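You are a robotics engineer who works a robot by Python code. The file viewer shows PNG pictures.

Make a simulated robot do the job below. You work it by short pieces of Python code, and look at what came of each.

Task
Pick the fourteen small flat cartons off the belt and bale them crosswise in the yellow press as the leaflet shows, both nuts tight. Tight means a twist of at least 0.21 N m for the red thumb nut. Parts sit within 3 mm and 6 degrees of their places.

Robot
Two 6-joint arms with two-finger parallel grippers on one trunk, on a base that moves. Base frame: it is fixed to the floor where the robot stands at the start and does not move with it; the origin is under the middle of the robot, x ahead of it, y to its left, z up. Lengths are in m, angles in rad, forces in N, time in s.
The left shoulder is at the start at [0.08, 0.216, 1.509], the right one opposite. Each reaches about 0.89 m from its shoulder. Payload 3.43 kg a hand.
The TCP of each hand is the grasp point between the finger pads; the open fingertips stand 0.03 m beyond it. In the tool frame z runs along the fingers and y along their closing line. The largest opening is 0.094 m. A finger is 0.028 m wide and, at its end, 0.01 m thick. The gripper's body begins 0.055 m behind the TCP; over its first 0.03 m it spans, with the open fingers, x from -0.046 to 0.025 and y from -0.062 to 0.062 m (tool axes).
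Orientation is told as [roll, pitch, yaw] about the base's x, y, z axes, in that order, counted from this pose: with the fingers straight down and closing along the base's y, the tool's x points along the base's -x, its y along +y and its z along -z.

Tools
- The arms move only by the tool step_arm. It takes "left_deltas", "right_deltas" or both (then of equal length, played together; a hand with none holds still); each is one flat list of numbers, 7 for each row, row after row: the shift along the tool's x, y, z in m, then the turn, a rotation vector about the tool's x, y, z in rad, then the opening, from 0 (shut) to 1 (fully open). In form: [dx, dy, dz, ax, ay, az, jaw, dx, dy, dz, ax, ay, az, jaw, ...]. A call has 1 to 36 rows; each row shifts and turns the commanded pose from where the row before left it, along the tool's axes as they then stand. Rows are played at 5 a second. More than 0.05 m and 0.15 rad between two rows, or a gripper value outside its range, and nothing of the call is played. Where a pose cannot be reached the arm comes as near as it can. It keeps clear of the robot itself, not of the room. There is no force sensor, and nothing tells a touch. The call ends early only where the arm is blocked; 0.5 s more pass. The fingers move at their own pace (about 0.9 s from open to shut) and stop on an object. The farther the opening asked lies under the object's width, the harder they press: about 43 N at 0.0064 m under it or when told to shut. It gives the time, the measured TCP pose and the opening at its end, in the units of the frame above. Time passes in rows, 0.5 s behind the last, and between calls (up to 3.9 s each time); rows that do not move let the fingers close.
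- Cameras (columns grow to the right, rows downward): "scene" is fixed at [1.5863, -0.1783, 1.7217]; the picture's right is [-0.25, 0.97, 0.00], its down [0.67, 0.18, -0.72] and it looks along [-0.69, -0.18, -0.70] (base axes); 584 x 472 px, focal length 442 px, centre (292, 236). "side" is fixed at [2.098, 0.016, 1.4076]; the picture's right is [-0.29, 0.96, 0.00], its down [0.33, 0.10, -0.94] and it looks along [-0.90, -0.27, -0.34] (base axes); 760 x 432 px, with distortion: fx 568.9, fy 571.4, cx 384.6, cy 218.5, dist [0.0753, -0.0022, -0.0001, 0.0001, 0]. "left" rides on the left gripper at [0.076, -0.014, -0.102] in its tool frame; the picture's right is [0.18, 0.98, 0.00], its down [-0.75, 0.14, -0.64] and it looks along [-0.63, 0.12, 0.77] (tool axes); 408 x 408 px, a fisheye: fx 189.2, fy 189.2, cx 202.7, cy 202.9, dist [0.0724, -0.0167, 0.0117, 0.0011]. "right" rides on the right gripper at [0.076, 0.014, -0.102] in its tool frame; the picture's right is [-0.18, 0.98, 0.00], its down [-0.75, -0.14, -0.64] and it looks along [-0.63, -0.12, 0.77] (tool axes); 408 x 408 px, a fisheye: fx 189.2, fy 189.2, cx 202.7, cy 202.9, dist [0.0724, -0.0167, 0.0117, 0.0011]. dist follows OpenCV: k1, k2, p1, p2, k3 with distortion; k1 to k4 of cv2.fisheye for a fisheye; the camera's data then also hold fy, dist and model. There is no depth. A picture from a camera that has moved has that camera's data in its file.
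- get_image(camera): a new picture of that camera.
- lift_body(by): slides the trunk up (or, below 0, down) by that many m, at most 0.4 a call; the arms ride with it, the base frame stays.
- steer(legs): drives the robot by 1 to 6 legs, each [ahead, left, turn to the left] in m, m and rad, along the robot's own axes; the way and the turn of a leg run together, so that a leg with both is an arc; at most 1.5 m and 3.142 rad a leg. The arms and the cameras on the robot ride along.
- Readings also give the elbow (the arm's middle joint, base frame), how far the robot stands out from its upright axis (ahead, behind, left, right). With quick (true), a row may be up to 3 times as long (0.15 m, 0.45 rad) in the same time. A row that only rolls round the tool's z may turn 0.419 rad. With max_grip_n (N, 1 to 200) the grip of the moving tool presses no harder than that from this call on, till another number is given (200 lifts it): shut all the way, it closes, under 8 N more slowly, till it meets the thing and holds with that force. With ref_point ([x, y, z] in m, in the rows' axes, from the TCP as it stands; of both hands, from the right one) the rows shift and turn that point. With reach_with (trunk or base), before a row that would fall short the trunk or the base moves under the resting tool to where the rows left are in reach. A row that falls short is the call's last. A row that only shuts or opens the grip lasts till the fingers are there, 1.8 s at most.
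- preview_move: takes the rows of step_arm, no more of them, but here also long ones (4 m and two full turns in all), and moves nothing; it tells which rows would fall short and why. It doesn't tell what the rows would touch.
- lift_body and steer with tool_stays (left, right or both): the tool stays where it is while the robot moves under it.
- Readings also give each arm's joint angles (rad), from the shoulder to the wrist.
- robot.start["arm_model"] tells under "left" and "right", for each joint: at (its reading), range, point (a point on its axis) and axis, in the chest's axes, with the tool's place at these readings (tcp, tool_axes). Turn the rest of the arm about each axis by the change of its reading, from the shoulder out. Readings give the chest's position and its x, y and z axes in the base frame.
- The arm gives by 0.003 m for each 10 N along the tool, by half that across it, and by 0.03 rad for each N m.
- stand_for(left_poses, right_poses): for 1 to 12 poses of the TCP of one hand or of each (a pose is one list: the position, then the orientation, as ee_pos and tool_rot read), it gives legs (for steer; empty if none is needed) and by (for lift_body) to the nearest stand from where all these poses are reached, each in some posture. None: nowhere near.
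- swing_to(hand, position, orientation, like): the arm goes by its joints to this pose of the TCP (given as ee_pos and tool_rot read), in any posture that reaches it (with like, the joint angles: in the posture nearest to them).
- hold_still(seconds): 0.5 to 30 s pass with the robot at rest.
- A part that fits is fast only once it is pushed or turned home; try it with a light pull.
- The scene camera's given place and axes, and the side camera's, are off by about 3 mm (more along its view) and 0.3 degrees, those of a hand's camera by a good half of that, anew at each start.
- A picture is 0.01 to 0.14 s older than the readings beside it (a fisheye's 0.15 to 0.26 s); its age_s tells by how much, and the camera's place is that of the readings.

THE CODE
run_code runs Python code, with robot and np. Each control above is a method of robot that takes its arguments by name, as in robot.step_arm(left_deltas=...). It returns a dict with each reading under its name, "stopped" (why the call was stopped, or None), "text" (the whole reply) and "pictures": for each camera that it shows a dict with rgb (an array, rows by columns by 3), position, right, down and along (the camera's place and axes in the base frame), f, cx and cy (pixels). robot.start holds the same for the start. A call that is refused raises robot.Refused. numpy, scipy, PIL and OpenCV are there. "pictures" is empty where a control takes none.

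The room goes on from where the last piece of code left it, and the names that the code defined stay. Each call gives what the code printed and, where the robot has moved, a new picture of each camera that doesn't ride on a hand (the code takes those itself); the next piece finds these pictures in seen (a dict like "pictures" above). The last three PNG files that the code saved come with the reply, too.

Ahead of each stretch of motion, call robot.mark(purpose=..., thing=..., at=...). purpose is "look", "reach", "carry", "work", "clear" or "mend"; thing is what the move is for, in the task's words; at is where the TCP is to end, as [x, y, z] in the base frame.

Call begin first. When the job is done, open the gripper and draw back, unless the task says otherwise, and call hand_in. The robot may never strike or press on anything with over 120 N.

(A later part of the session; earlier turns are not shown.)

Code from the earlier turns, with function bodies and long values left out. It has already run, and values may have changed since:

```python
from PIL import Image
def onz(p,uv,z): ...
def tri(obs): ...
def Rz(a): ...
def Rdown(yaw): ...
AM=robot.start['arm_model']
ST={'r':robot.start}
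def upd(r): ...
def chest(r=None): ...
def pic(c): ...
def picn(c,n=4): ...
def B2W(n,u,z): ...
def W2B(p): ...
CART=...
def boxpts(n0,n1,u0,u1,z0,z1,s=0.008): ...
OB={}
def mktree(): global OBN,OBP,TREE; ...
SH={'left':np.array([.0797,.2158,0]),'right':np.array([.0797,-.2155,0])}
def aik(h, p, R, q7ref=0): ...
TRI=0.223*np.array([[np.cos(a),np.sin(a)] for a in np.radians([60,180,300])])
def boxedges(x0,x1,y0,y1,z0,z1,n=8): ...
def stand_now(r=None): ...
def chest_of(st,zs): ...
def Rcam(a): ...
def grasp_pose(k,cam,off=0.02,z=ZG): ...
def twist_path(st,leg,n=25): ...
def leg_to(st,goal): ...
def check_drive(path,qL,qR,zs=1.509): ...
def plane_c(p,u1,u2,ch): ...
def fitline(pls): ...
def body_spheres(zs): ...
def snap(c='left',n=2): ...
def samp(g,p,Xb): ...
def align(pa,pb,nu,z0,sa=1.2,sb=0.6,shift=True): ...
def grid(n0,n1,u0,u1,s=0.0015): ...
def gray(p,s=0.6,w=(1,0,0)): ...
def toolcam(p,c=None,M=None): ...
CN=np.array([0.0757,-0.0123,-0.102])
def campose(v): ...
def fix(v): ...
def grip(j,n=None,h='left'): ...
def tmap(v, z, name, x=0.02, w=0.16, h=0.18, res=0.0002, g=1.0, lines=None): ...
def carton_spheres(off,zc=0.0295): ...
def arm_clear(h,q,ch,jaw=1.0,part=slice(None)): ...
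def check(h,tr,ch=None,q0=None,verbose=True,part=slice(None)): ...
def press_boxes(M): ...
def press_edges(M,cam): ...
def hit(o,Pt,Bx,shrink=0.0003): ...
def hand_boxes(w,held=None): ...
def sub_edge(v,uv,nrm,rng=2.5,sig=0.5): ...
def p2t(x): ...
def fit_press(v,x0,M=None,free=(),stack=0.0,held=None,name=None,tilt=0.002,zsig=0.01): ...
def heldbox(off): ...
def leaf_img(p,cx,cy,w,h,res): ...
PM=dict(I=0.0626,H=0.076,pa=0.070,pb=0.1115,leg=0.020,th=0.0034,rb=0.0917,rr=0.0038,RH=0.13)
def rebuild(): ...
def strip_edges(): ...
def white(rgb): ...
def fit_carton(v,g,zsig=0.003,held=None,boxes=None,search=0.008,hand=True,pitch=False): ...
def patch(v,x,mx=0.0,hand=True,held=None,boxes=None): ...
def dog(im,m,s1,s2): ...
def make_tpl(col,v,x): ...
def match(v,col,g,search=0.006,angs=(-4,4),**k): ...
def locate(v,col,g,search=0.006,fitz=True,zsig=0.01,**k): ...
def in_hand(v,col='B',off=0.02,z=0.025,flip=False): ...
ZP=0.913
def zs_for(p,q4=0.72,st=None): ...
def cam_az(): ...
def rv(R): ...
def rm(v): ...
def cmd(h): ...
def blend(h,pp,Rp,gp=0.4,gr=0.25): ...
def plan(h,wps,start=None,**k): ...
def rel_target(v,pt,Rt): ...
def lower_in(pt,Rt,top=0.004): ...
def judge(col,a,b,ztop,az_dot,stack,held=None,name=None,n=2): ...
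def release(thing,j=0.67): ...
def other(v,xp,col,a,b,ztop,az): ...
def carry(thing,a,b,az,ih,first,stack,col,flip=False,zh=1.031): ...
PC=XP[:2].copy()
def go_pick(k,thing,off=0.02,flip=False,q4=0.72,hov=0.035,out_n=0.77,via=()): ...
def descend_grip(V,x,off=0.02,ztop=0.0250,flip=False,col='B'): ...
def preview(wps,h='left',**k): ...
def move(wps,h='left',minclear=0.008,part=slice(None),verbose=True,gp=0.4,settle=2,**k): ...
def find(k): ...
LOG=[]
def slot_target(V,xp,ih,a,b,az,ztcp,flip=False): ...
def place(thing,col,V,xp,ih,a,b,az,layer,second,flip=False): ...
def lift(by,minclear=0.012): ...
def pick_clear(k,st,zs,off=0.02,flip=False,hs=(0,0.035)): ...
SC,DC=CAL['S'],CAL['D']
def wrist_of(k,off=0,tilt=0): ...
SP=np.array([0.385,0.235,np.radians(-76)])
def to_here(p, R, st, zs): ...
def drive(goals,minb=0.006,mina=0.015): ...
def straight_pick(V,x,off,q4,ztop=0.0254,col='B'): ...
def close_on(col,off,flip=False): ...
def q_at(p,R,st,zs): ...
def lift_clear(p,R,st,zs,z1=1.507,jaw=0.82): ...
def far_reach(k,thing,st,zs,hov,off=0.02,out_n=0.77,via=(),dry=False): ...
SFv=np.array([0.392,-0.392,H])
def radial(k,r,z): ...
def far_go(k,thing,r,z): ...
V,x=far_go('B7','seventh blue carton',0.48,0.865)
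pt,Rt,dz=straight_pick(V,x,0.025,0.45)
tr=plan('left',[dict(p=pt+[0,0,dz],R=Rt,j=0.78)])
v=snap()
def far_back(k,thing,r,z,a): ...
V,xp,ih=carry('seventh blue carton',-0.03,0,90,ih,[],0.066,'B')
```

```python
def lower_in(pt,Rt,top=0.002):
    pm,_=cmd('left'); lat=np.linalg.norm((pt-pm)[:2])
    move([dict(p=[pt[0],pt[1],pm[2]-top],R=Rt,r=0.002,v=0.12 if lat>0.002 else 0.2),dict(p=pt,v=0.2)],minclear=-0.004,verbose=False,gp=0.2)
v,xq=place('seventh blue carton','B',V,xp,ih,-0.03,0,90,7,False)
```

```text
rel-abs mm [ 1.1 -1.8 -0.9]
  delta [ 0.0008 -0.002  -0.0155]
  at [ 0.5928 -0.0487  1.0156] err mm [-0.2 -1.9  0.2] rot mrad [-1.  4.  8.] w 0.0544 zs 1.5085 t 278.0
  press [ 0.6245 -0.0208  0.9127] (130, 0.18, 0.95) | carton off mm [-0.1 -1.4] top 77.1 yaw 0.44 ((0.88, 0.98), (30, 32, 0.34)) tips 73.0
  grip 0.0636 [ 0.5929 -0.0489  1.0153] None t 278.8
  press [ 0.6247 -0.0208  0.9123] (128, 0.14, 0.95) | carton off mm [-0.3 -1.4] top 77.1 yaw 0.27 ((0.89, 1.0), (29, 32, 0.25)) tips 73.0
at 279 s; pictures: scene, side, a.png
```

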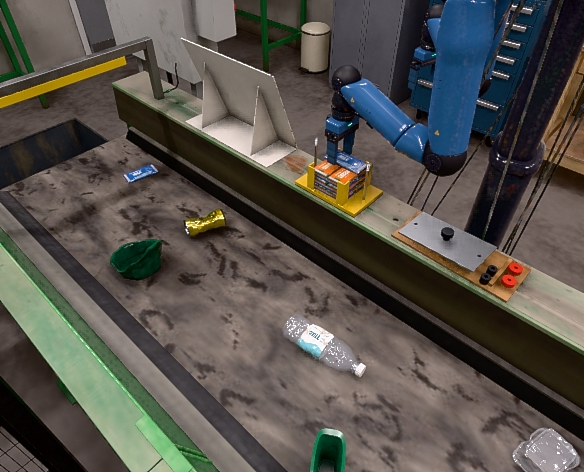

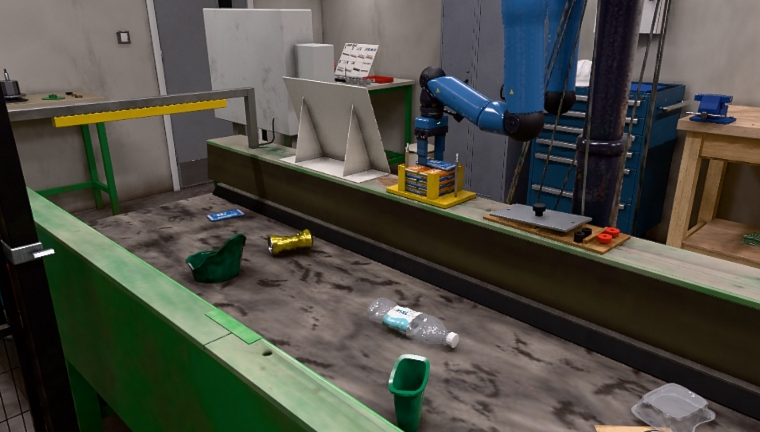

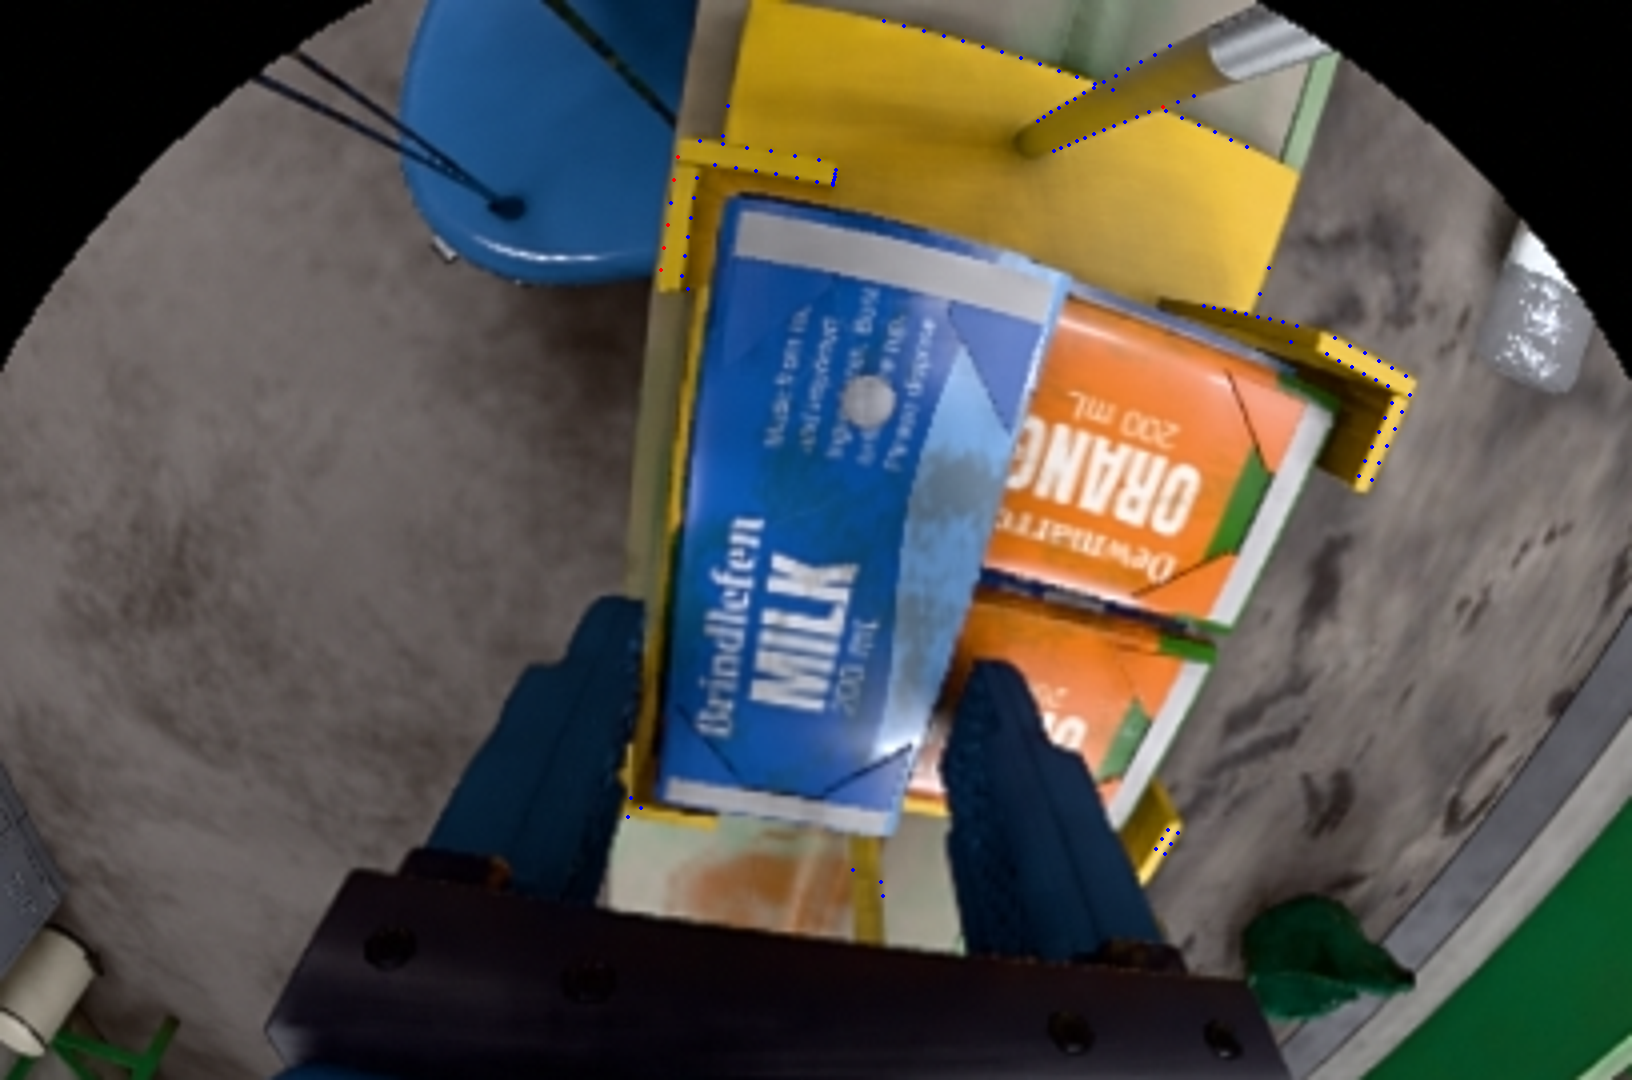

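```python
def far_go(k,thing,ptv):
    pg,Rg=grasp_pose(k,CART[k][2],off=0.025); q=q_at(ptv,Rg,SFv,1.507); s0,_=stand_now(); path=twist_path(s0,leg_to(s0,SFv),40)
    c=min(arm_clear('left',q,chest_of(s,1.507),0.82) for s in path); print('  drive clear',c); assert c[0]>0.025
    pt,Rt=to_here(ptv,Rg,SFv,1.507); b=W2B(cmd('left')[0]); bt=W2B(pt); print('  travel pose',bt)
    robot.mark(purpose='reach',thing=thing,at=[float(x) for x in pg])
    move([dict(p=B2W(b[0],b[1],1.034),r=0.006,v=0.3),dict(p=B2W(0.78,b[1],1.036),r=0.05),dict(p=pt,R=Rt,j=0.82)],minclear=0.003,settle=0)
    drive([SFv]); upd(robot.hold_still(seconds=0.5)); return find(k)
PTV=0.5*(radial('B7',0.487,0.86)[0]+radial('B8',0.487,0.86)[0]); print(W2B(PTV))
V,x=far_go('B8','eighth blue carton',PTV); Image.fromarray(V['rgb']).resize((816,816),Image.BICUBIC).save('a.png')
pt,Rt,dz=straight_pick(V,x,0.026,0.43); print(W2B(pt))
tr=plan('left',[dict(p=pt+[0,0,dz],R=Rt,j=0.78)]); Q,E,cl=check('left',tr); cp,cR=chest(); print(arm_clear('left',Q[-1],(cp-[0,0,dz],cR),0.8))
```

```text
[ 0.9486 -0.7718  0.86  ]
  drive clear (0.04606580273107867, 'leaflet', 11)
  travel pose [ 0.9437 -0.1439  0.8615]
left rows 16 ikerr 0.0001 clear 0.009 ('posts', 32) row 0 margins [1.37 0.91 9.   0.35 2.86 0.02 2.37] maxdq [0.17 0.08 0.   0.19 0.   0.1  0.17] qend [ 0.5   0.45  0.    0.81 -0.   -1.26  0.63]
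  at [ 0.9421 -0.1438  0.8606] err mm [-1.6  0.1 -0.9] rot mrad [4. 1. 1.] w 0.0805 zs 1.5085 t 282.7
  drive [[0.609, -0.146, -0.004]] -> [ 0.3954 -0.3951] -75.52 clear 0.012 0.048 None [] t 288.2
  found [ 0.861  -0.7879  0.7113  2.9542] ((0.87, 0.99), (29, 30, 0.21)) [ 0.9553 -0.7684  0.8626]
  dz 0.06909674206620053
[ 0.8873 -0.7939  0.7353]
left rows 3 ikerr 0.0000 clear 0.051 ('leaflet', 11) row 1 margins [1.4  1.62 9.   0.39 2.86 0.81 2.23] maxdq [0.07 0.05 0.   0.16 0.   0.13 0.07] qend [ 0.36  0.54  0.    0.43 -0.   -0.97  0.77]
(0.027655540852913663, 'leaflet', 10)
at 289 s; pictures: scene, side, a.png
```

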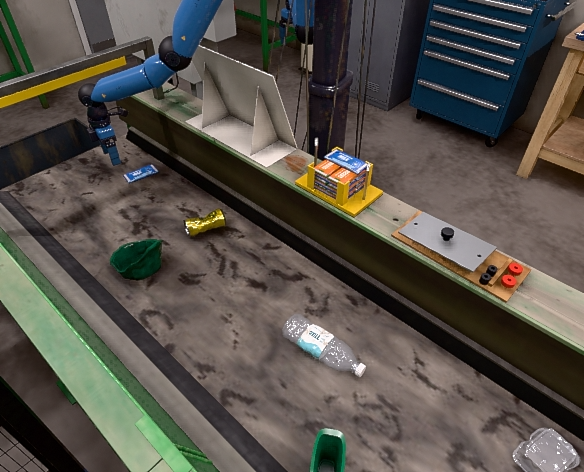

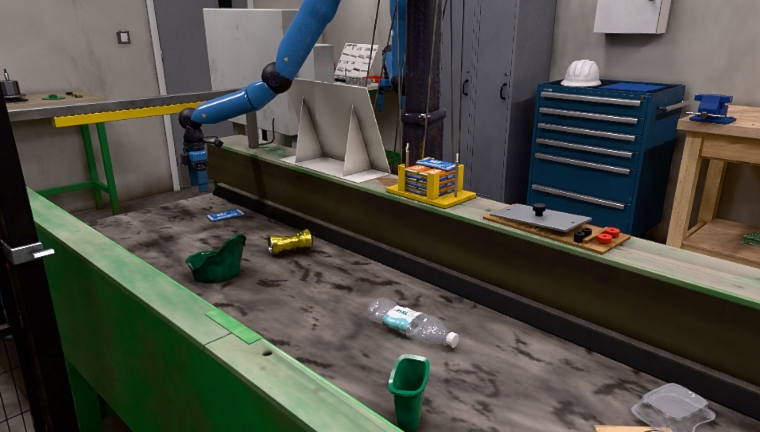

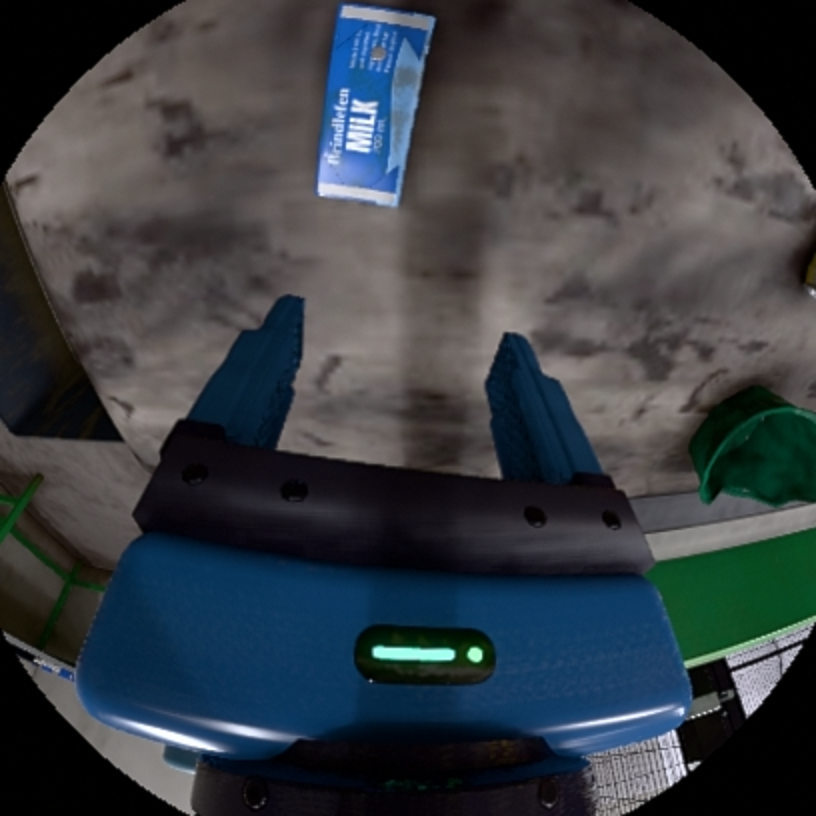

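```python
move([dict(p=pt+[0,0,dz],R=Rt,j=0.78,v=0.7)],minclear=0.02)
v=snap(); ih=in_hand(v,'B',0.026,z=0.0254+dz); print(ih,W2B(campose(v)[0]))
assert abs(ih[0][1])<0.004 and abs(ih[0][2]-0.0254-dz)<0.005
d1=0.5*(ih[0][2]-0.0252)+0.5*(W2B(campose(v)[0])[2]-0.7362); print(d1)
lift(-d1); upd(robot.hold_still(seconds=0.5))
ih=in_hand(snap(),'B',0.026); print(ih)
```

```text
left rows 4 ikerr 0.0001 clear 0.051 ('leaflet', 11) row 1 margins [1.39 1.62 9.   0.39 2.86 0.79 2.23] maxdq [0.05 0.04 0.   0.13 0.   0.1  0.05] qend [ 0.36  0.54  0.    0.43 -0.   -0.97  0.77]
  at [ 0.8856 -0.7929  0.8044] err mm [-1.7  0.9 -0. ] rot mrad [1. 8. 2.] w 0.0742 zs 1.5099 t 290.2
(array([0.0251, 0.0006, 0.0957]), 0.07, ((0.83, 1.0), (32, 31, 0.28))) [ 0.8861 -0.792   0.8061]
0.07020897163880682
  lift -0.07 -> 1.4368 tcp [ 0.8865 -0.7922  0.7348] None clear 0.023 leaflet t 291.9
(array([0.0251, 0.0005, 0.0256]), 0.03, ((0.81, 1.0), (30, 28, 0.32)))
at 292 s; pictures: scene, side
```

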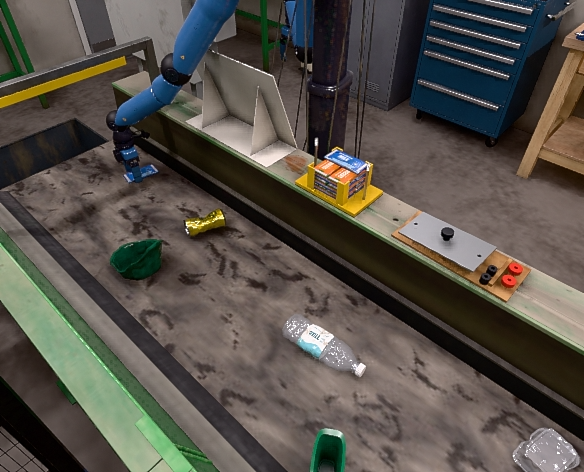

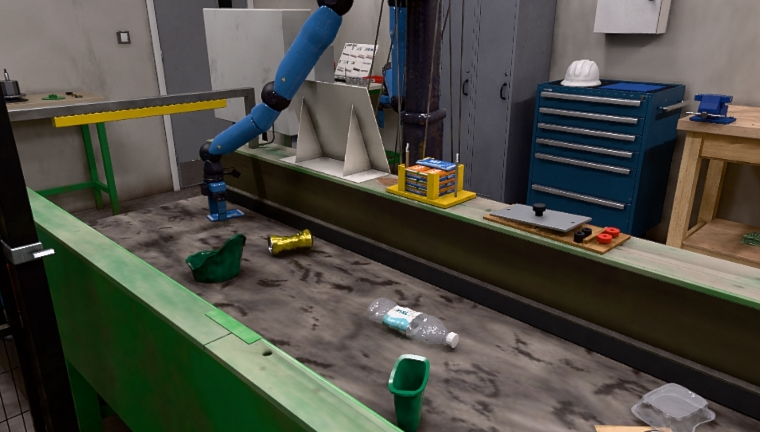

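```python
ih=close_on('B',0.025)
robot.mark(purpose='carry',thing='eighth blue carton',at=[float(x) for x in B2W(PC[0]+0.03,PC[1]-0.025,ZP+0.077+0.033)])
lift(1.508-chest()[0][2]); move([dict(p=PTV+[0,0,0.01])],minclear=0.02,settle=0); drive([np.array(SP)],mina=0.012)
V,xp,ih=carry('eighth blue carton',0.03,0,90,ih,[],0.066,'B',zh=1.033)
```

```text
grip 0.0542 [ 0.8858 -0.7935  0.7345] None t 294.5
  in hand (array([ 0.0251, -0.0002,  0.0254]), -0.07, ((0.84, 0.98), (29, 30, 0.4)))
  lift 0.071 -> 1.5083 tcp [ 0.8859 -0.7937  0.8049] None clear 0.024 leaflet t 295.9
left rows 3 ikerr 0.0001 clear 0.044 ('leaflet', 11) row 1 margins [1.38 1.59 9.   0.58 2.86 0.7  2.26] maxdq [0.07 0.04 0.   0.18 0.   0.15 0.07] qend [ 0.49  0.44  0.    0.87  0.   -1.3   0.64]
  at [ 0.9471 -0.7705  0.8702] err mm [-1.6  1.3  0.2] rot mrad [4. 4. 2.] w 0.0542 zs 1.5083 t 297.0
  drive [[-0.611, 0.145, -0.008]] -> [0.3803 0.2426] -75.7 clear 0.010 0.040 None [] t 301.0
left rows 13 ikerr 0.0000 clear 0.010 ('posts', 38) row 12 margins [1.38 0.94 9.   0.38 2.86 0.02 2.42] maxdq [0.16 0.08 0.   0.18 0.   0.1  0.16] qend [-0.09 -0.21  0.    2.19 -0.   -1.98 -0.16]
  at [ 0.6513 -0.0457  1.0352] err mm [-0.4 -0.4  2.2] rot mrad [ 4.  4. -1.] w 0.0542 zs 1.5077 t 304.2
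  (array([ 0.0251, -0.0002,  0.0252]), -0.03, ((0.85, 0.98), (30, 30, 0.34))) 
  press [ 0.6233 -0.0221  0.9132 -0.0001  0.0001 -0.0009] (114, 0.13, 0.95) [ 0.6519 -0.0458  1.0355]
at 304 s; pictures: scene, side, a.png
```

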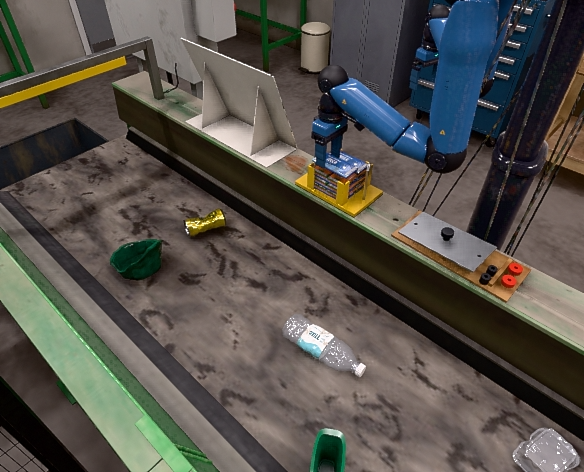

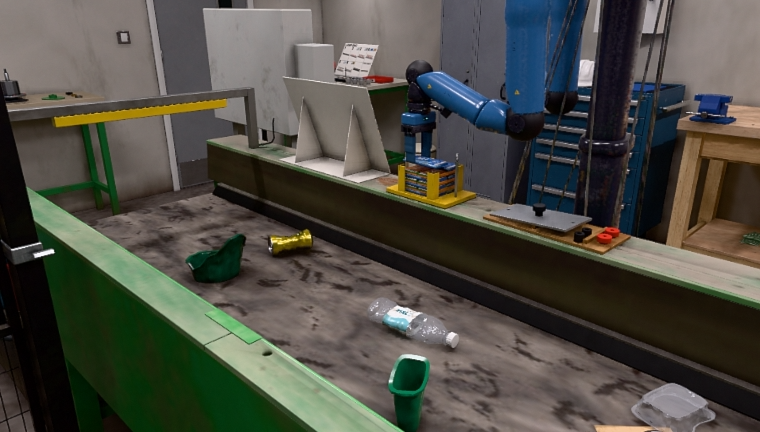

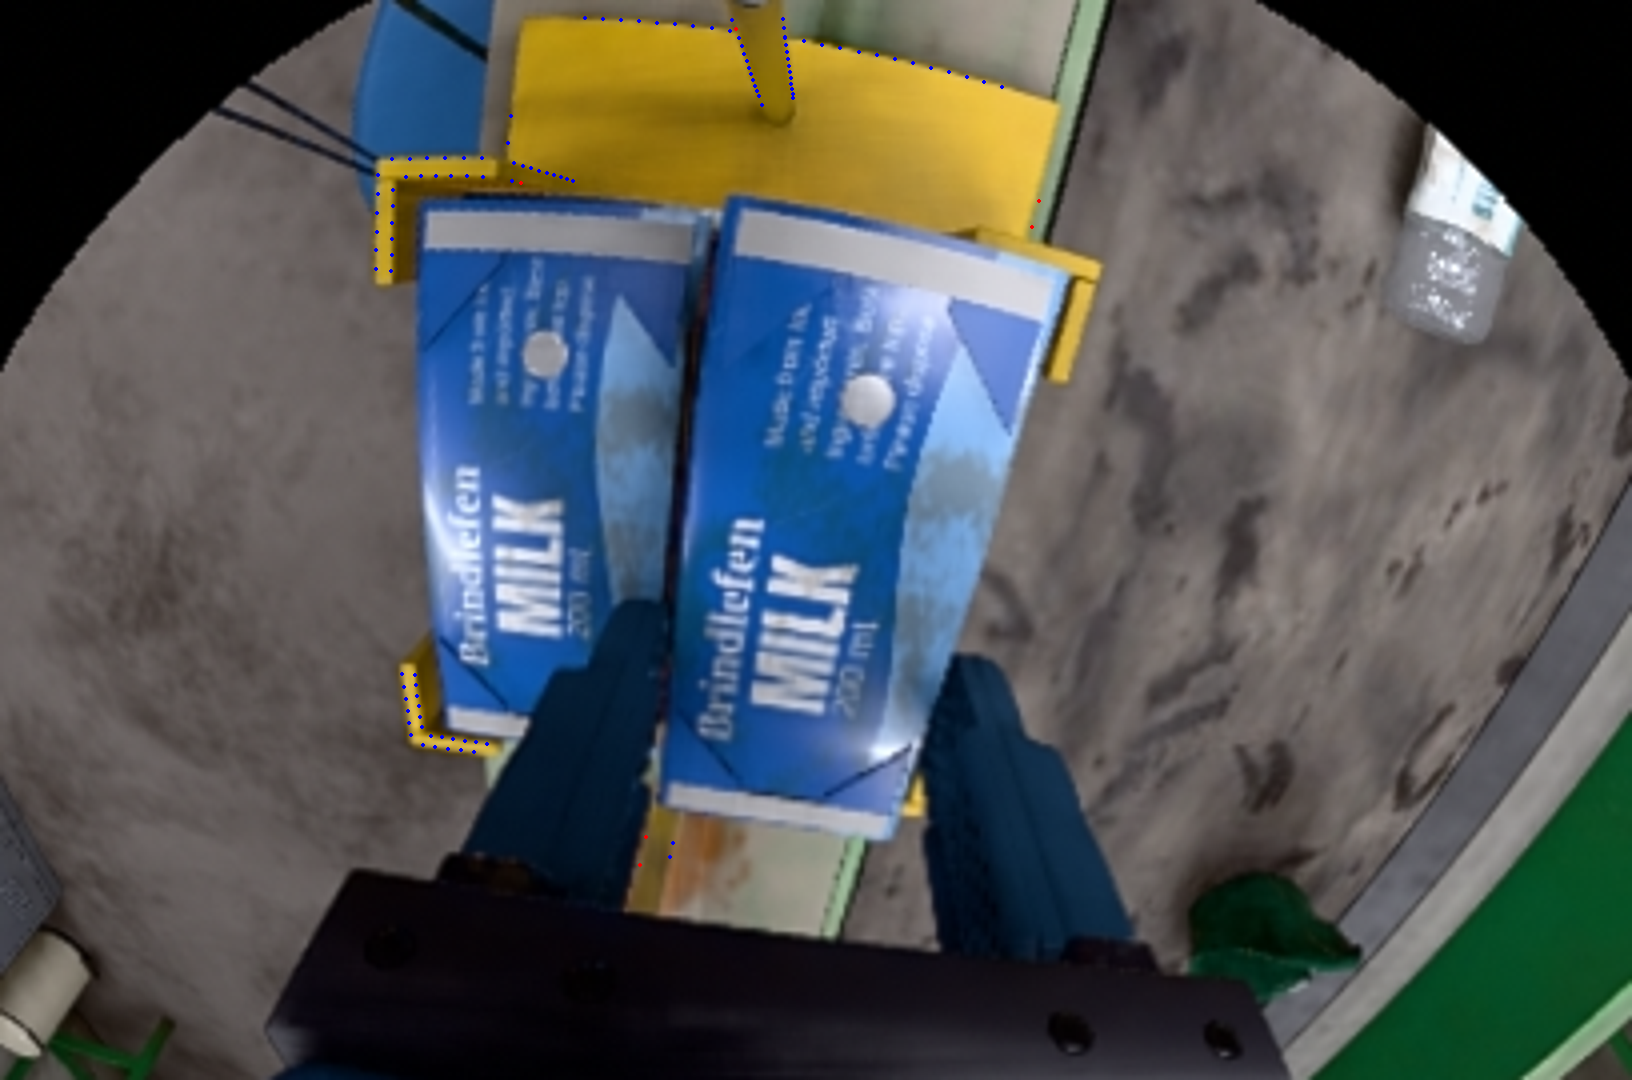

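```python
xb=xp.copy(); xb[1]+=0.0008
v,xq=place('eighth blue carton','B',V,xb,ih,0.03,0,90,7,True); print(LOG)
```

```text
rel-abs mm [ 1.3 -0.8 -1.4]
  delta [ 0.0015 -0.0005 -0.0119]
  at [ 0.6519 -0.0458  1.0217] err mm [-1.1  0.1 -0.3] rot mrad [4. 5. 2.] w 0.0542 zs 1.5077 t 305.2
  press [ 0.6241 -0.0205  0.9127] (109, 0.17, 0.98) | carton off mm [-1.   0.2] top 84.5 yaw 0.08 ((0.85, 0.98), (26, 30, 0.3)) tips 79.4
  grip 0.0629 [ 0.652  -0.046   1.0215] None t 306.0
  press [ 0.6242 -0.0206  0.9126] (111, 0.19, 0.98) | carton off mm [-1.2  0.2] top 76.9 yaw -0.0 ((0.85, 1.0), (29, 32, 0.28)) tips 79.3
  neighbour off mm [-0.3 -1.5] top 77.0 yaw 0.16 ((0.82, 0.76), (7, 32, 0.36))
[('second orange carton', array([-0.1, -0.4]), np.float64(22.1)), ('third blue carton', array([ 0. , -1.1]), np.float64(33.1)), ('fourth blue carton', array([0.7, 0.2]), np.float64(32.9)), ('third orange carton', array([ 0.5, -0.2]), np.float64(43.3)), ('fourth orange carton', array([-0. ,  0.1]), np.float64(45.1)), ('fifth blue carton', array([-1.3,  1.1]), np.float64(55.0)), ('sixth blue carton', array([-1.6, -0.7]), np.float64(55.0)), ('fifth orange carton', array([-0.2, -0.9]), np.float64(67.0)), ('sixth orange carton', array([ 0.4, -0.9]), np.float64(66.7)), ('seventh blue carton', array([-0.3, -1.4]), np.float64(77.1)), ('eighth blue carton', array([-1.2,  0.2]), np.float64(76.9))]
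at 306 s; pictures: scene, side, a.png
```

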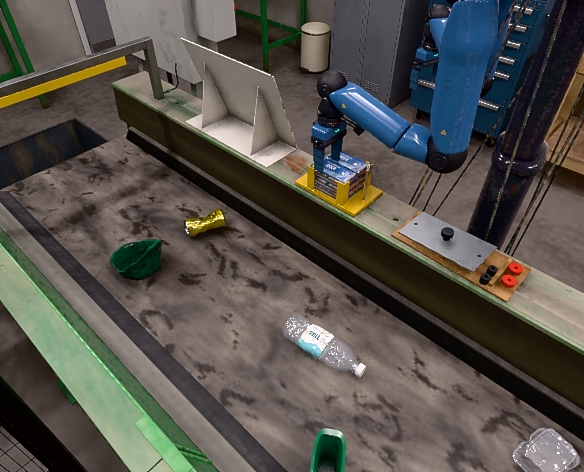

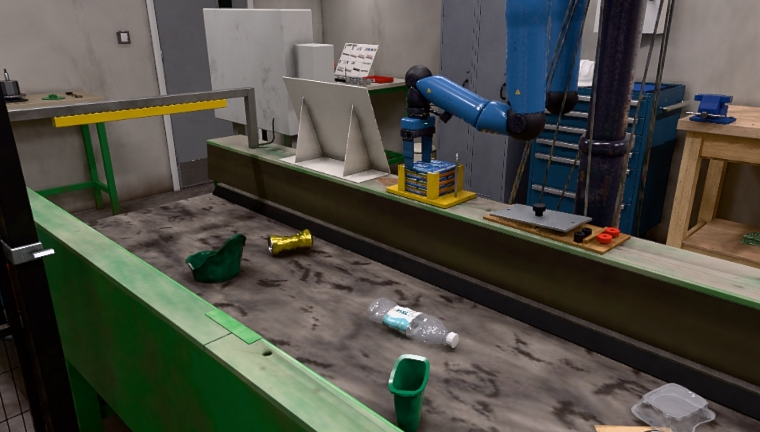

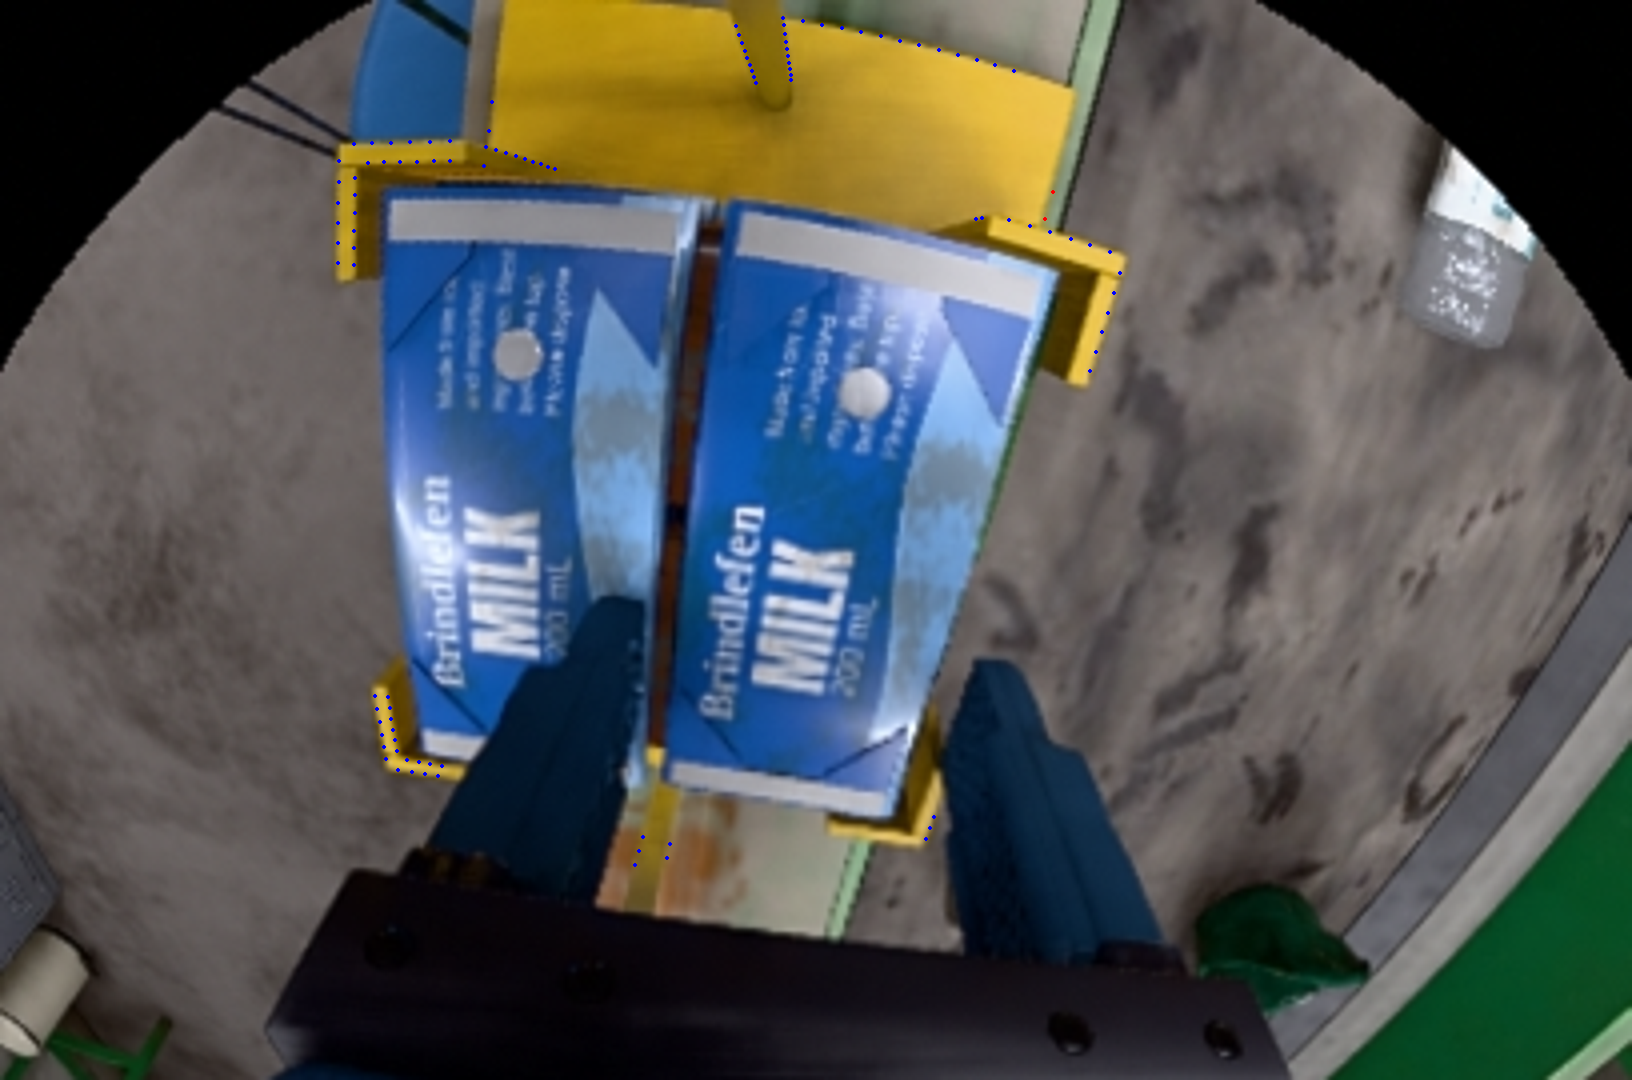

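```python
print(PM,CN,AM['left']['range'])
ps=picn('scene',8); pd=picn('side',8)
Image.fromarray(ps['rgb'][200:310,385:540]).resize((155*8,110*8),Image.BICUBIC).save('a.png')
Image.fromarray(pd['rgb'][190:262,475:640]).resize((165*8,72*8),Image.BICUBIC).save('b.png')
```

```text
{'I': 0.0626, 'H': 0.076, 'pa': 0.07, 'pb': 0.1115, 'leg': 0.02, 'th': 0.0033, 'rb': 0.0917, 'rr': 0.0038, 'RH': 0.13} [ 0.0757 -0.0123 -0.102 ] [[-1.8675, 1.8675], [-1.15192, 2.16421], [0.0, 0.0], [0.03491, 2.56563], [-2.86234, 2.86234], [-2.00713, 2.00713], [-3.00197, 3.00197]]
at 306 s; pictures: a.png, b.png
```

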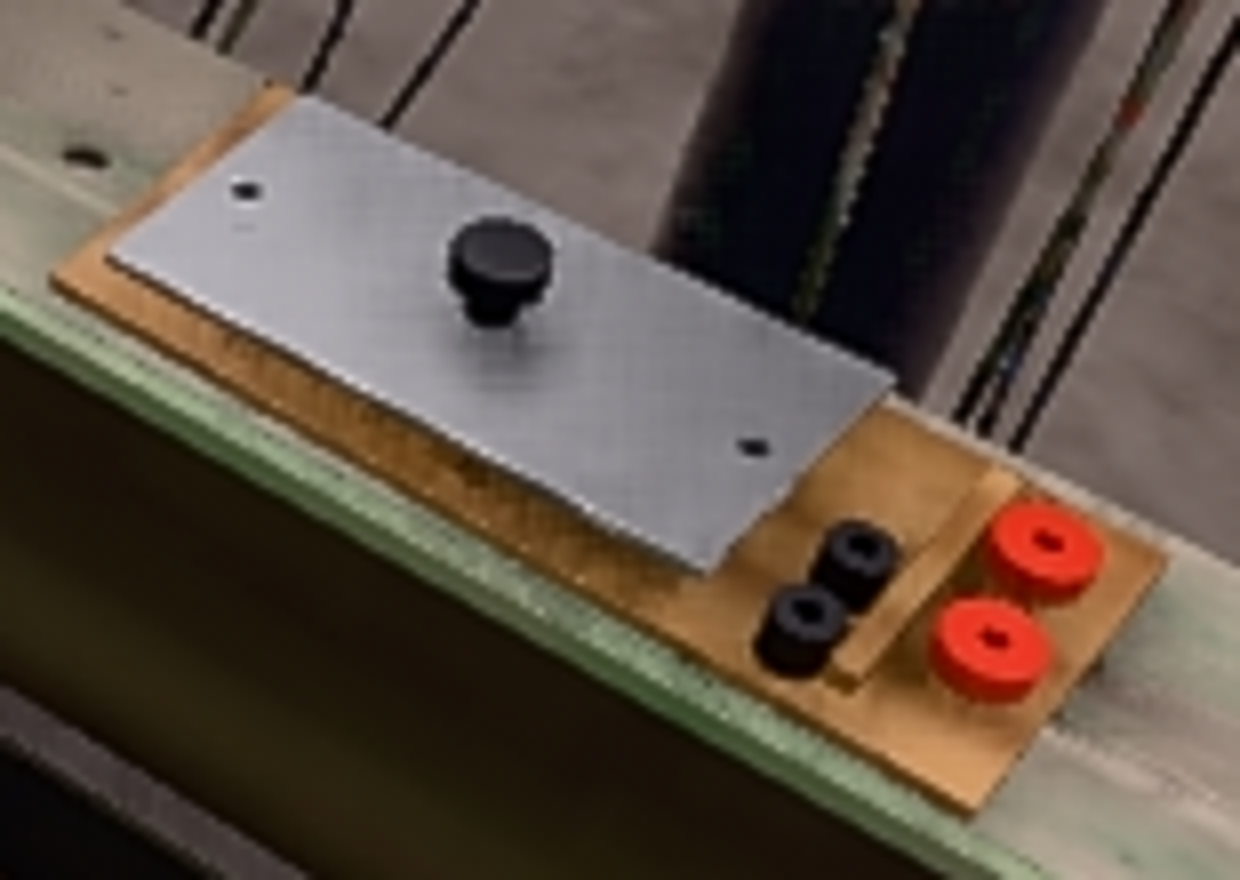

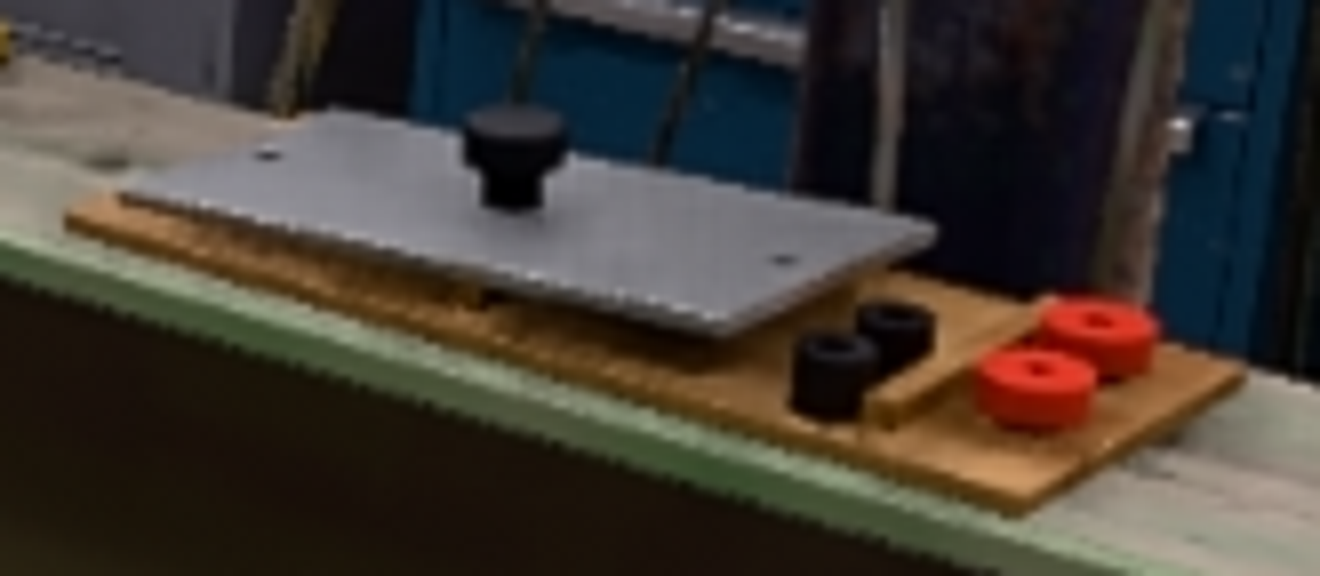

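```python
PS=dict(SC); PS['rgb']=ps['rgb']; PS.pop('fl',None); PD=dict(DC); PD['rgb']=pd['rgb']; PD.pop('fl',None)
fs=lambda x,y:(385+x/8-.5,200+y/8-.5); fd=lambda x,y:(475+x/8-.5,190+y/8-.5)
PTS={'A':((307,93),(335,108)),'B':((897,378),(937,225)),'C':((706,570),(718,322)),'D':((105,253),(115,192)),'h1':((246,190),(267,155)),'h2':((753,447),(783,260)),'knob':((501,252),(516,122)),
's1':((810,607),(836,346)),'s2':((862,544),(896,315)),'n1':((994,636),(1038,370)),'n2':((1048,540),(1101,318)),'trayfar':((972,806),(1020,503)),'traynear':((1168,552),(1246,367)),'tray0':((48,277),(65,212)),'rib':((845,672),(875,402))}
T3={}
for k,(a,b) in PTS.items():
    X,e=tri([(PS,fs(*a)),(PD,fd(*b))]); T3[k]=W2B(X); print(k,T3[k],e)
# floor furniture behind the robot
for nm,uv in (('chest foot',(496,146)),('chest left',(411,113)),('bench leg',(553,168))): print(nm,W2B(onz(PS,uv,0)[0]))
print(TRI, [ (k,v.min(0).round(2),v.max(0).round(2)) for k,v in OB.items()])
# reach: highest TCP with the fingers straight down, against the distance from the shoulder
for r in np.arange(0.40,0.68,0.02):
    zz=[z for z in np.arange(0.9,1.2,0.002) if (lambda q:q is not None and q[5]>-1.99 and q[3]>0.4)(aik('left',SH['left']+np.array([r,0,z-1.507]),Rdown(0)))]
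    print(round(r,2),(round(min(zz),3),round(max(zz),3)) if zz else None,end='; ')
```

```text
A [0.5557 0.2249 0.9149] [0.0, 0.0]
B [0.5672 0.4386 0.9308] [0.04, 0.04]
C [0.6826 0.431  0.9299] [0.49, 0.5]
D [0.67   0.2168 0.9123] [0.16, 0.17]
h1 [0.6142 0.2363 0.9156] [0.04, 0.04]
h2 [0.6244 0.4191 0.9296] [0.09, 0.09]
knob [0.6204 0.3262 0.9495] [0.3, 0.3]
s1 [0.6718 0.4604 0.9273] [0.09, 0.09]
s2 [0.6372 0.4608 0.9272] [0.0, 0.0]
n1 [0.6416 0.5048 0.9238] [0.03, 0.03]
n2 [0.5952 0.5011 0.9255] [0.16, 0.17]
trayfar [0.6878 0.5245 0.9039] [0.3, 0.31]
traynear [0.5535 0.5278 0.9062] [0.03, 0.03]
tray0 [0.6864 0.2078 0.9071] [0.35, 0.36]
rib [0.6788 0.4772 0.9173] [0.34, 0.35]
chest foot [-1.4723 -0.1769  0.    ]
chest left [-1.4663 -0.8697  0.    ]
bench leg [-1.4773  0.2169  0.    ]
[[ 0.1115  0.1931]
 [-0.223   0.    ]
 [ 0.1115 -0.1931]] [('ledge', array([ 0.54, -1.17,  0.47]), array([0.71, 1.2 , 0.9 ])), ('leaflet', array([ 0.55, -0.68,  0.9 ]), array([ 0.69, -0.25,  1.19])), ('rods', array([ 0.62, -0.12,  0.91]), array([0.62, 0.07, 1.04])), ('posts', array([ 0.56, -0.09,  0.91]), array([0.69, 0.05, 0.99])), ('tray', array([0.55, 0.2 , 0.9 ]), array([0.69, 0.54, 0.95])), ('cabinet', array([ 0.33, -1.35,  0.  ]), array([ 0.53, -0.71,  1.41])), ('gantry', array([ 0.63, -0.92,  0.9 ]), array([ 1.4 , -0.88,  1.13])), ('legs', array([ 0.59, -0.76,  0.  ]), array([0.7 , 0.76, 0.47])), ('junk', array([ 0.81, -0.45,  0.7 ]), array([1.25, 0.42, 0.85]))]
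0.4 (np.float64(0.9), np.float64(1.044)); 0.42 (np.float64(0.9), np.float64(1.05)); 0.44 (np.float64(0.9), np.float64(1.058)); 0.46 (np.float64(0.9), np.float64(1.066)); 0.48 (np.float64(0.9), np.float64(1.076)); 0.5 (np.float64(0.9), np.float64(1.088)); 0.52 (np.float64(0.9), np.float64(1.102)); 0.54 (np.float64(0.9), np.float64(1.118)); 0.56 (np.float64(0.916), np.float64(1.136)); 0.58 (np.float64(0.946), np.float64(1.158)); 0.6 (np.float64(0.98), np.float64(1.182)); 0.62 (np.float64(1.02), np.float64(1.198)); 0.64 (np.float64(1.07), np.float64(1.198)); 0.66 (np.float64(1.134), np.float64(1.198)); 0.68 None;
at 306 s; pictures: none, as the robot has not moved
```

```python
HL=np.radians(-60); shL=np.array([0.147,0.270,0]); SL=np.r_[(shL-Rz(HL)@SH['left'])[:2],HL]; print(SL)
OB['stack']=boxpts(PC[0]-.06,PC[0]+.06,PC[1]-.06,PC[1]+.06,0.97,0.990,0.005)
OB['tray']=np.vstack([boxpts(0.553,0.688,0.208,0.528,0.903,0.909,0.006)])
OB['lid']=np.vstack([boxpts(0.558,0.68,0.218,0.436,0.91,0.93,0.006),boxpts(0.606,0.635,0.312,0.341,0.93,0.95,0.005)])
OB['small']=boxpts(0.58,0.683,0.449,0.52,0.909,0.927,0.006); mktree()
for nm,p in (('lid',(0.62,0.326,0.958)),('lidhov',(0.62,0.326,1.02)),('over',(0.622,-0.02,1.105)),('seat',(0.622,-0.02,1.03)),('s1',(0.672,0.46,0.947)),('s2',(0.637,0.46,0.947)),('n1',(0.642,0.505,0.942)),('n2',(0.595,0.501,0.942)),('r1hi',(0.622,-0.112,1.095)),('r1lo',(0.622,-0.112,1.033)),('r2hi',(0.622,0.0715,1.092)),('r2lo',(0.622,0.0715,1.033))):
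    q=q_at(B2W(*p),Rcam(180),SL,1.507); print(nm,None if q is None else (q.round(2),arm_clear('left',q,chest_of(SL,1.507),0.45,slice(0,30))))
ph,Rh=B2W(0.6204,0.326,1.02),Rcam(177); pt,Rt=to_here(ph,Rh,SL,1.507); print(W2B(pt))
b=W2B(cmd('left')[0]); wpsL=[dict(p=B2W(b[0],b[1],1.034),r=0.006,v=0.3),dict(p=B2W(0.78,b[1],1.036),r=0.06),dict(p=pt,R=Rt,j=0.5)]
Q,E,cl=check('left',plan('left',wpsL)); s,_=stand_now(); print(leg_to(s,SL)); check_drive(twist_path(s,leg_to(s,SL),30),Q[-1],ST['r']['right_joint angles'],1.507)
```

```text
[-0.0797  0.2311 -1.0472]
lid (array([ 1.17,  0.34,  0.  ,  1.3 ,  0.  , -1.64, -0.12]), (0.06115716940232159, 'lid', 26))
lidhov (array([ 1.17,  0.35,  0.  ,  1.48,  0.  , -1.83, -0.12]), (0.12314886683237156, 'lid', 26))
over (array([ 0.5 ,  0.64,  0.  ,  1.28,  0.  , -1.92,  0.55]), (0.12345144461100344, 'rods', 27))
seat (array([ 0.5 ,  0.61,  0.  ,  1.1 ,  0.  , -1.7 ,  0.55]), (0.05715829044174048, 'rods', 27))
s1 (array([ 1.39,  0.66,  0.  ,  0.73,  0.  , -1.39, -0.35]), (0.07006442120405645, 'lid', 25))
s2 (array([ 1.42,  0.52,  0.  ,  0.99,  0.  , -1.5 , -0.37]), (0.07006018666458412, 'lid', 25))
n1 (array([ 1.49,  0.62,  0.  ,  0.8 ,  0.  , -1.41, -0.44]), (0.0680449202826894, 'small', 25))
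n2 (array([ 1.52,  0.44,  0.  ,  1.1 ,  0.  , -1.54, -0.48]), (0.06808687294726704, 'small', 26))
r1hi (array([ 0.37,  0.82,  0.  ,  0.91,  0.  , -1.73,  0.68]), (0.08050606230209496, 'leaflet', 25))
r1lo (array([ 0.37,  0.84,  0.  ,  0.68,  0.  , -1.51,  0.68]), (0.04227262940888997, 'rods', 26))
r2hi (array([ 0.65,  0.51,  0.  ,  1.46,  0.  , -1.97,  0.4 ]), (0.10122881968150424, 'rods', 26))
r2lo (array([ 0.65,  0.47,  0.  ,  1.33,  0.  , -1.8 ,  0.4 ]), (0.04226001015979962, 'rods', 26))
[1.0798 0.1418 1.0207]
left rows 13 ikerr 0.0000 clear 0.009 ('stack', 32) row 0 margins [0.7  0.94 9.   0.38 2.86 0.01 2.44] maxdq [0.15 0.08 0.   0.12 0.   0.04 0.15] qend [ 1.17  0.35  0.    1.47 -0.   -1.83 -0.17]
[-0.1657133723775638, -0.4306266060993505, 0.2740884225600153]
   body 0.024 ('ledge', 207) at [ 0.38  0.24 -1.32]
   left 0.050 ('lid', 35) at [-0.06  0.23 -1.06]
   right 0.341 ('posts', 12) at [ 0.38  0.24 -1.32]
at 306 s; pictures: none, as the robot has not moved
```

```python
robot.mark(purpose='reach',thing='lid',at=[float(x) for x in B2W(0.6204,0.326,0.96)])
wpsL=[dict(p=B2W(b[0],b[1],1.032),r=0.006,v=0.3),dict(p=B2W(0.78,b[1],1.033),r=0.06),dict(p=pt,R=Rt,j=0.5)]
move(wpsL,minclear=0.003,settle=0); drive([SL]); upd(robot.hold_still(seconds=0.5))
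VL=snap(n=6); Image.fromarray(VL['rgb']).resize((1224,1224),Image.BICUBIC).save('a.png'); print(W2B(campose(VL)[0]),ST['r']['left_joint angles'])
```

```text
left rows 13 ikerr 0.0000 clear 0.010 ('stack', 32) row 0 margins [0.7  0.94 9.   0.38 2.86 0.02 2.44] maxdq [0.16 0.08 0.   0.11 0.   0.04 0.16] qend [ 1.17  0.35  0.    1.47 -0.   -1.83 -0.17]
  at [1.0794 0.1403 1.0213] err mm [-0.4 -1.5  0.6] rot mrad [ 4. -1. -1.] w 0.0511 zs 1.5077 t 309.4
  drive [[-0.166, -0.431, 0.274]] -> [-0.0729  0.2353] -60.03 clear 0.024 0.041 None [] t 314.0
[0.6282 0.3278 1.0228] [1.159, 0.349, 0.0, 1.484, -0.003, -1.831, -0.166]
at 314 s; pictures: scene, side, a.png
```

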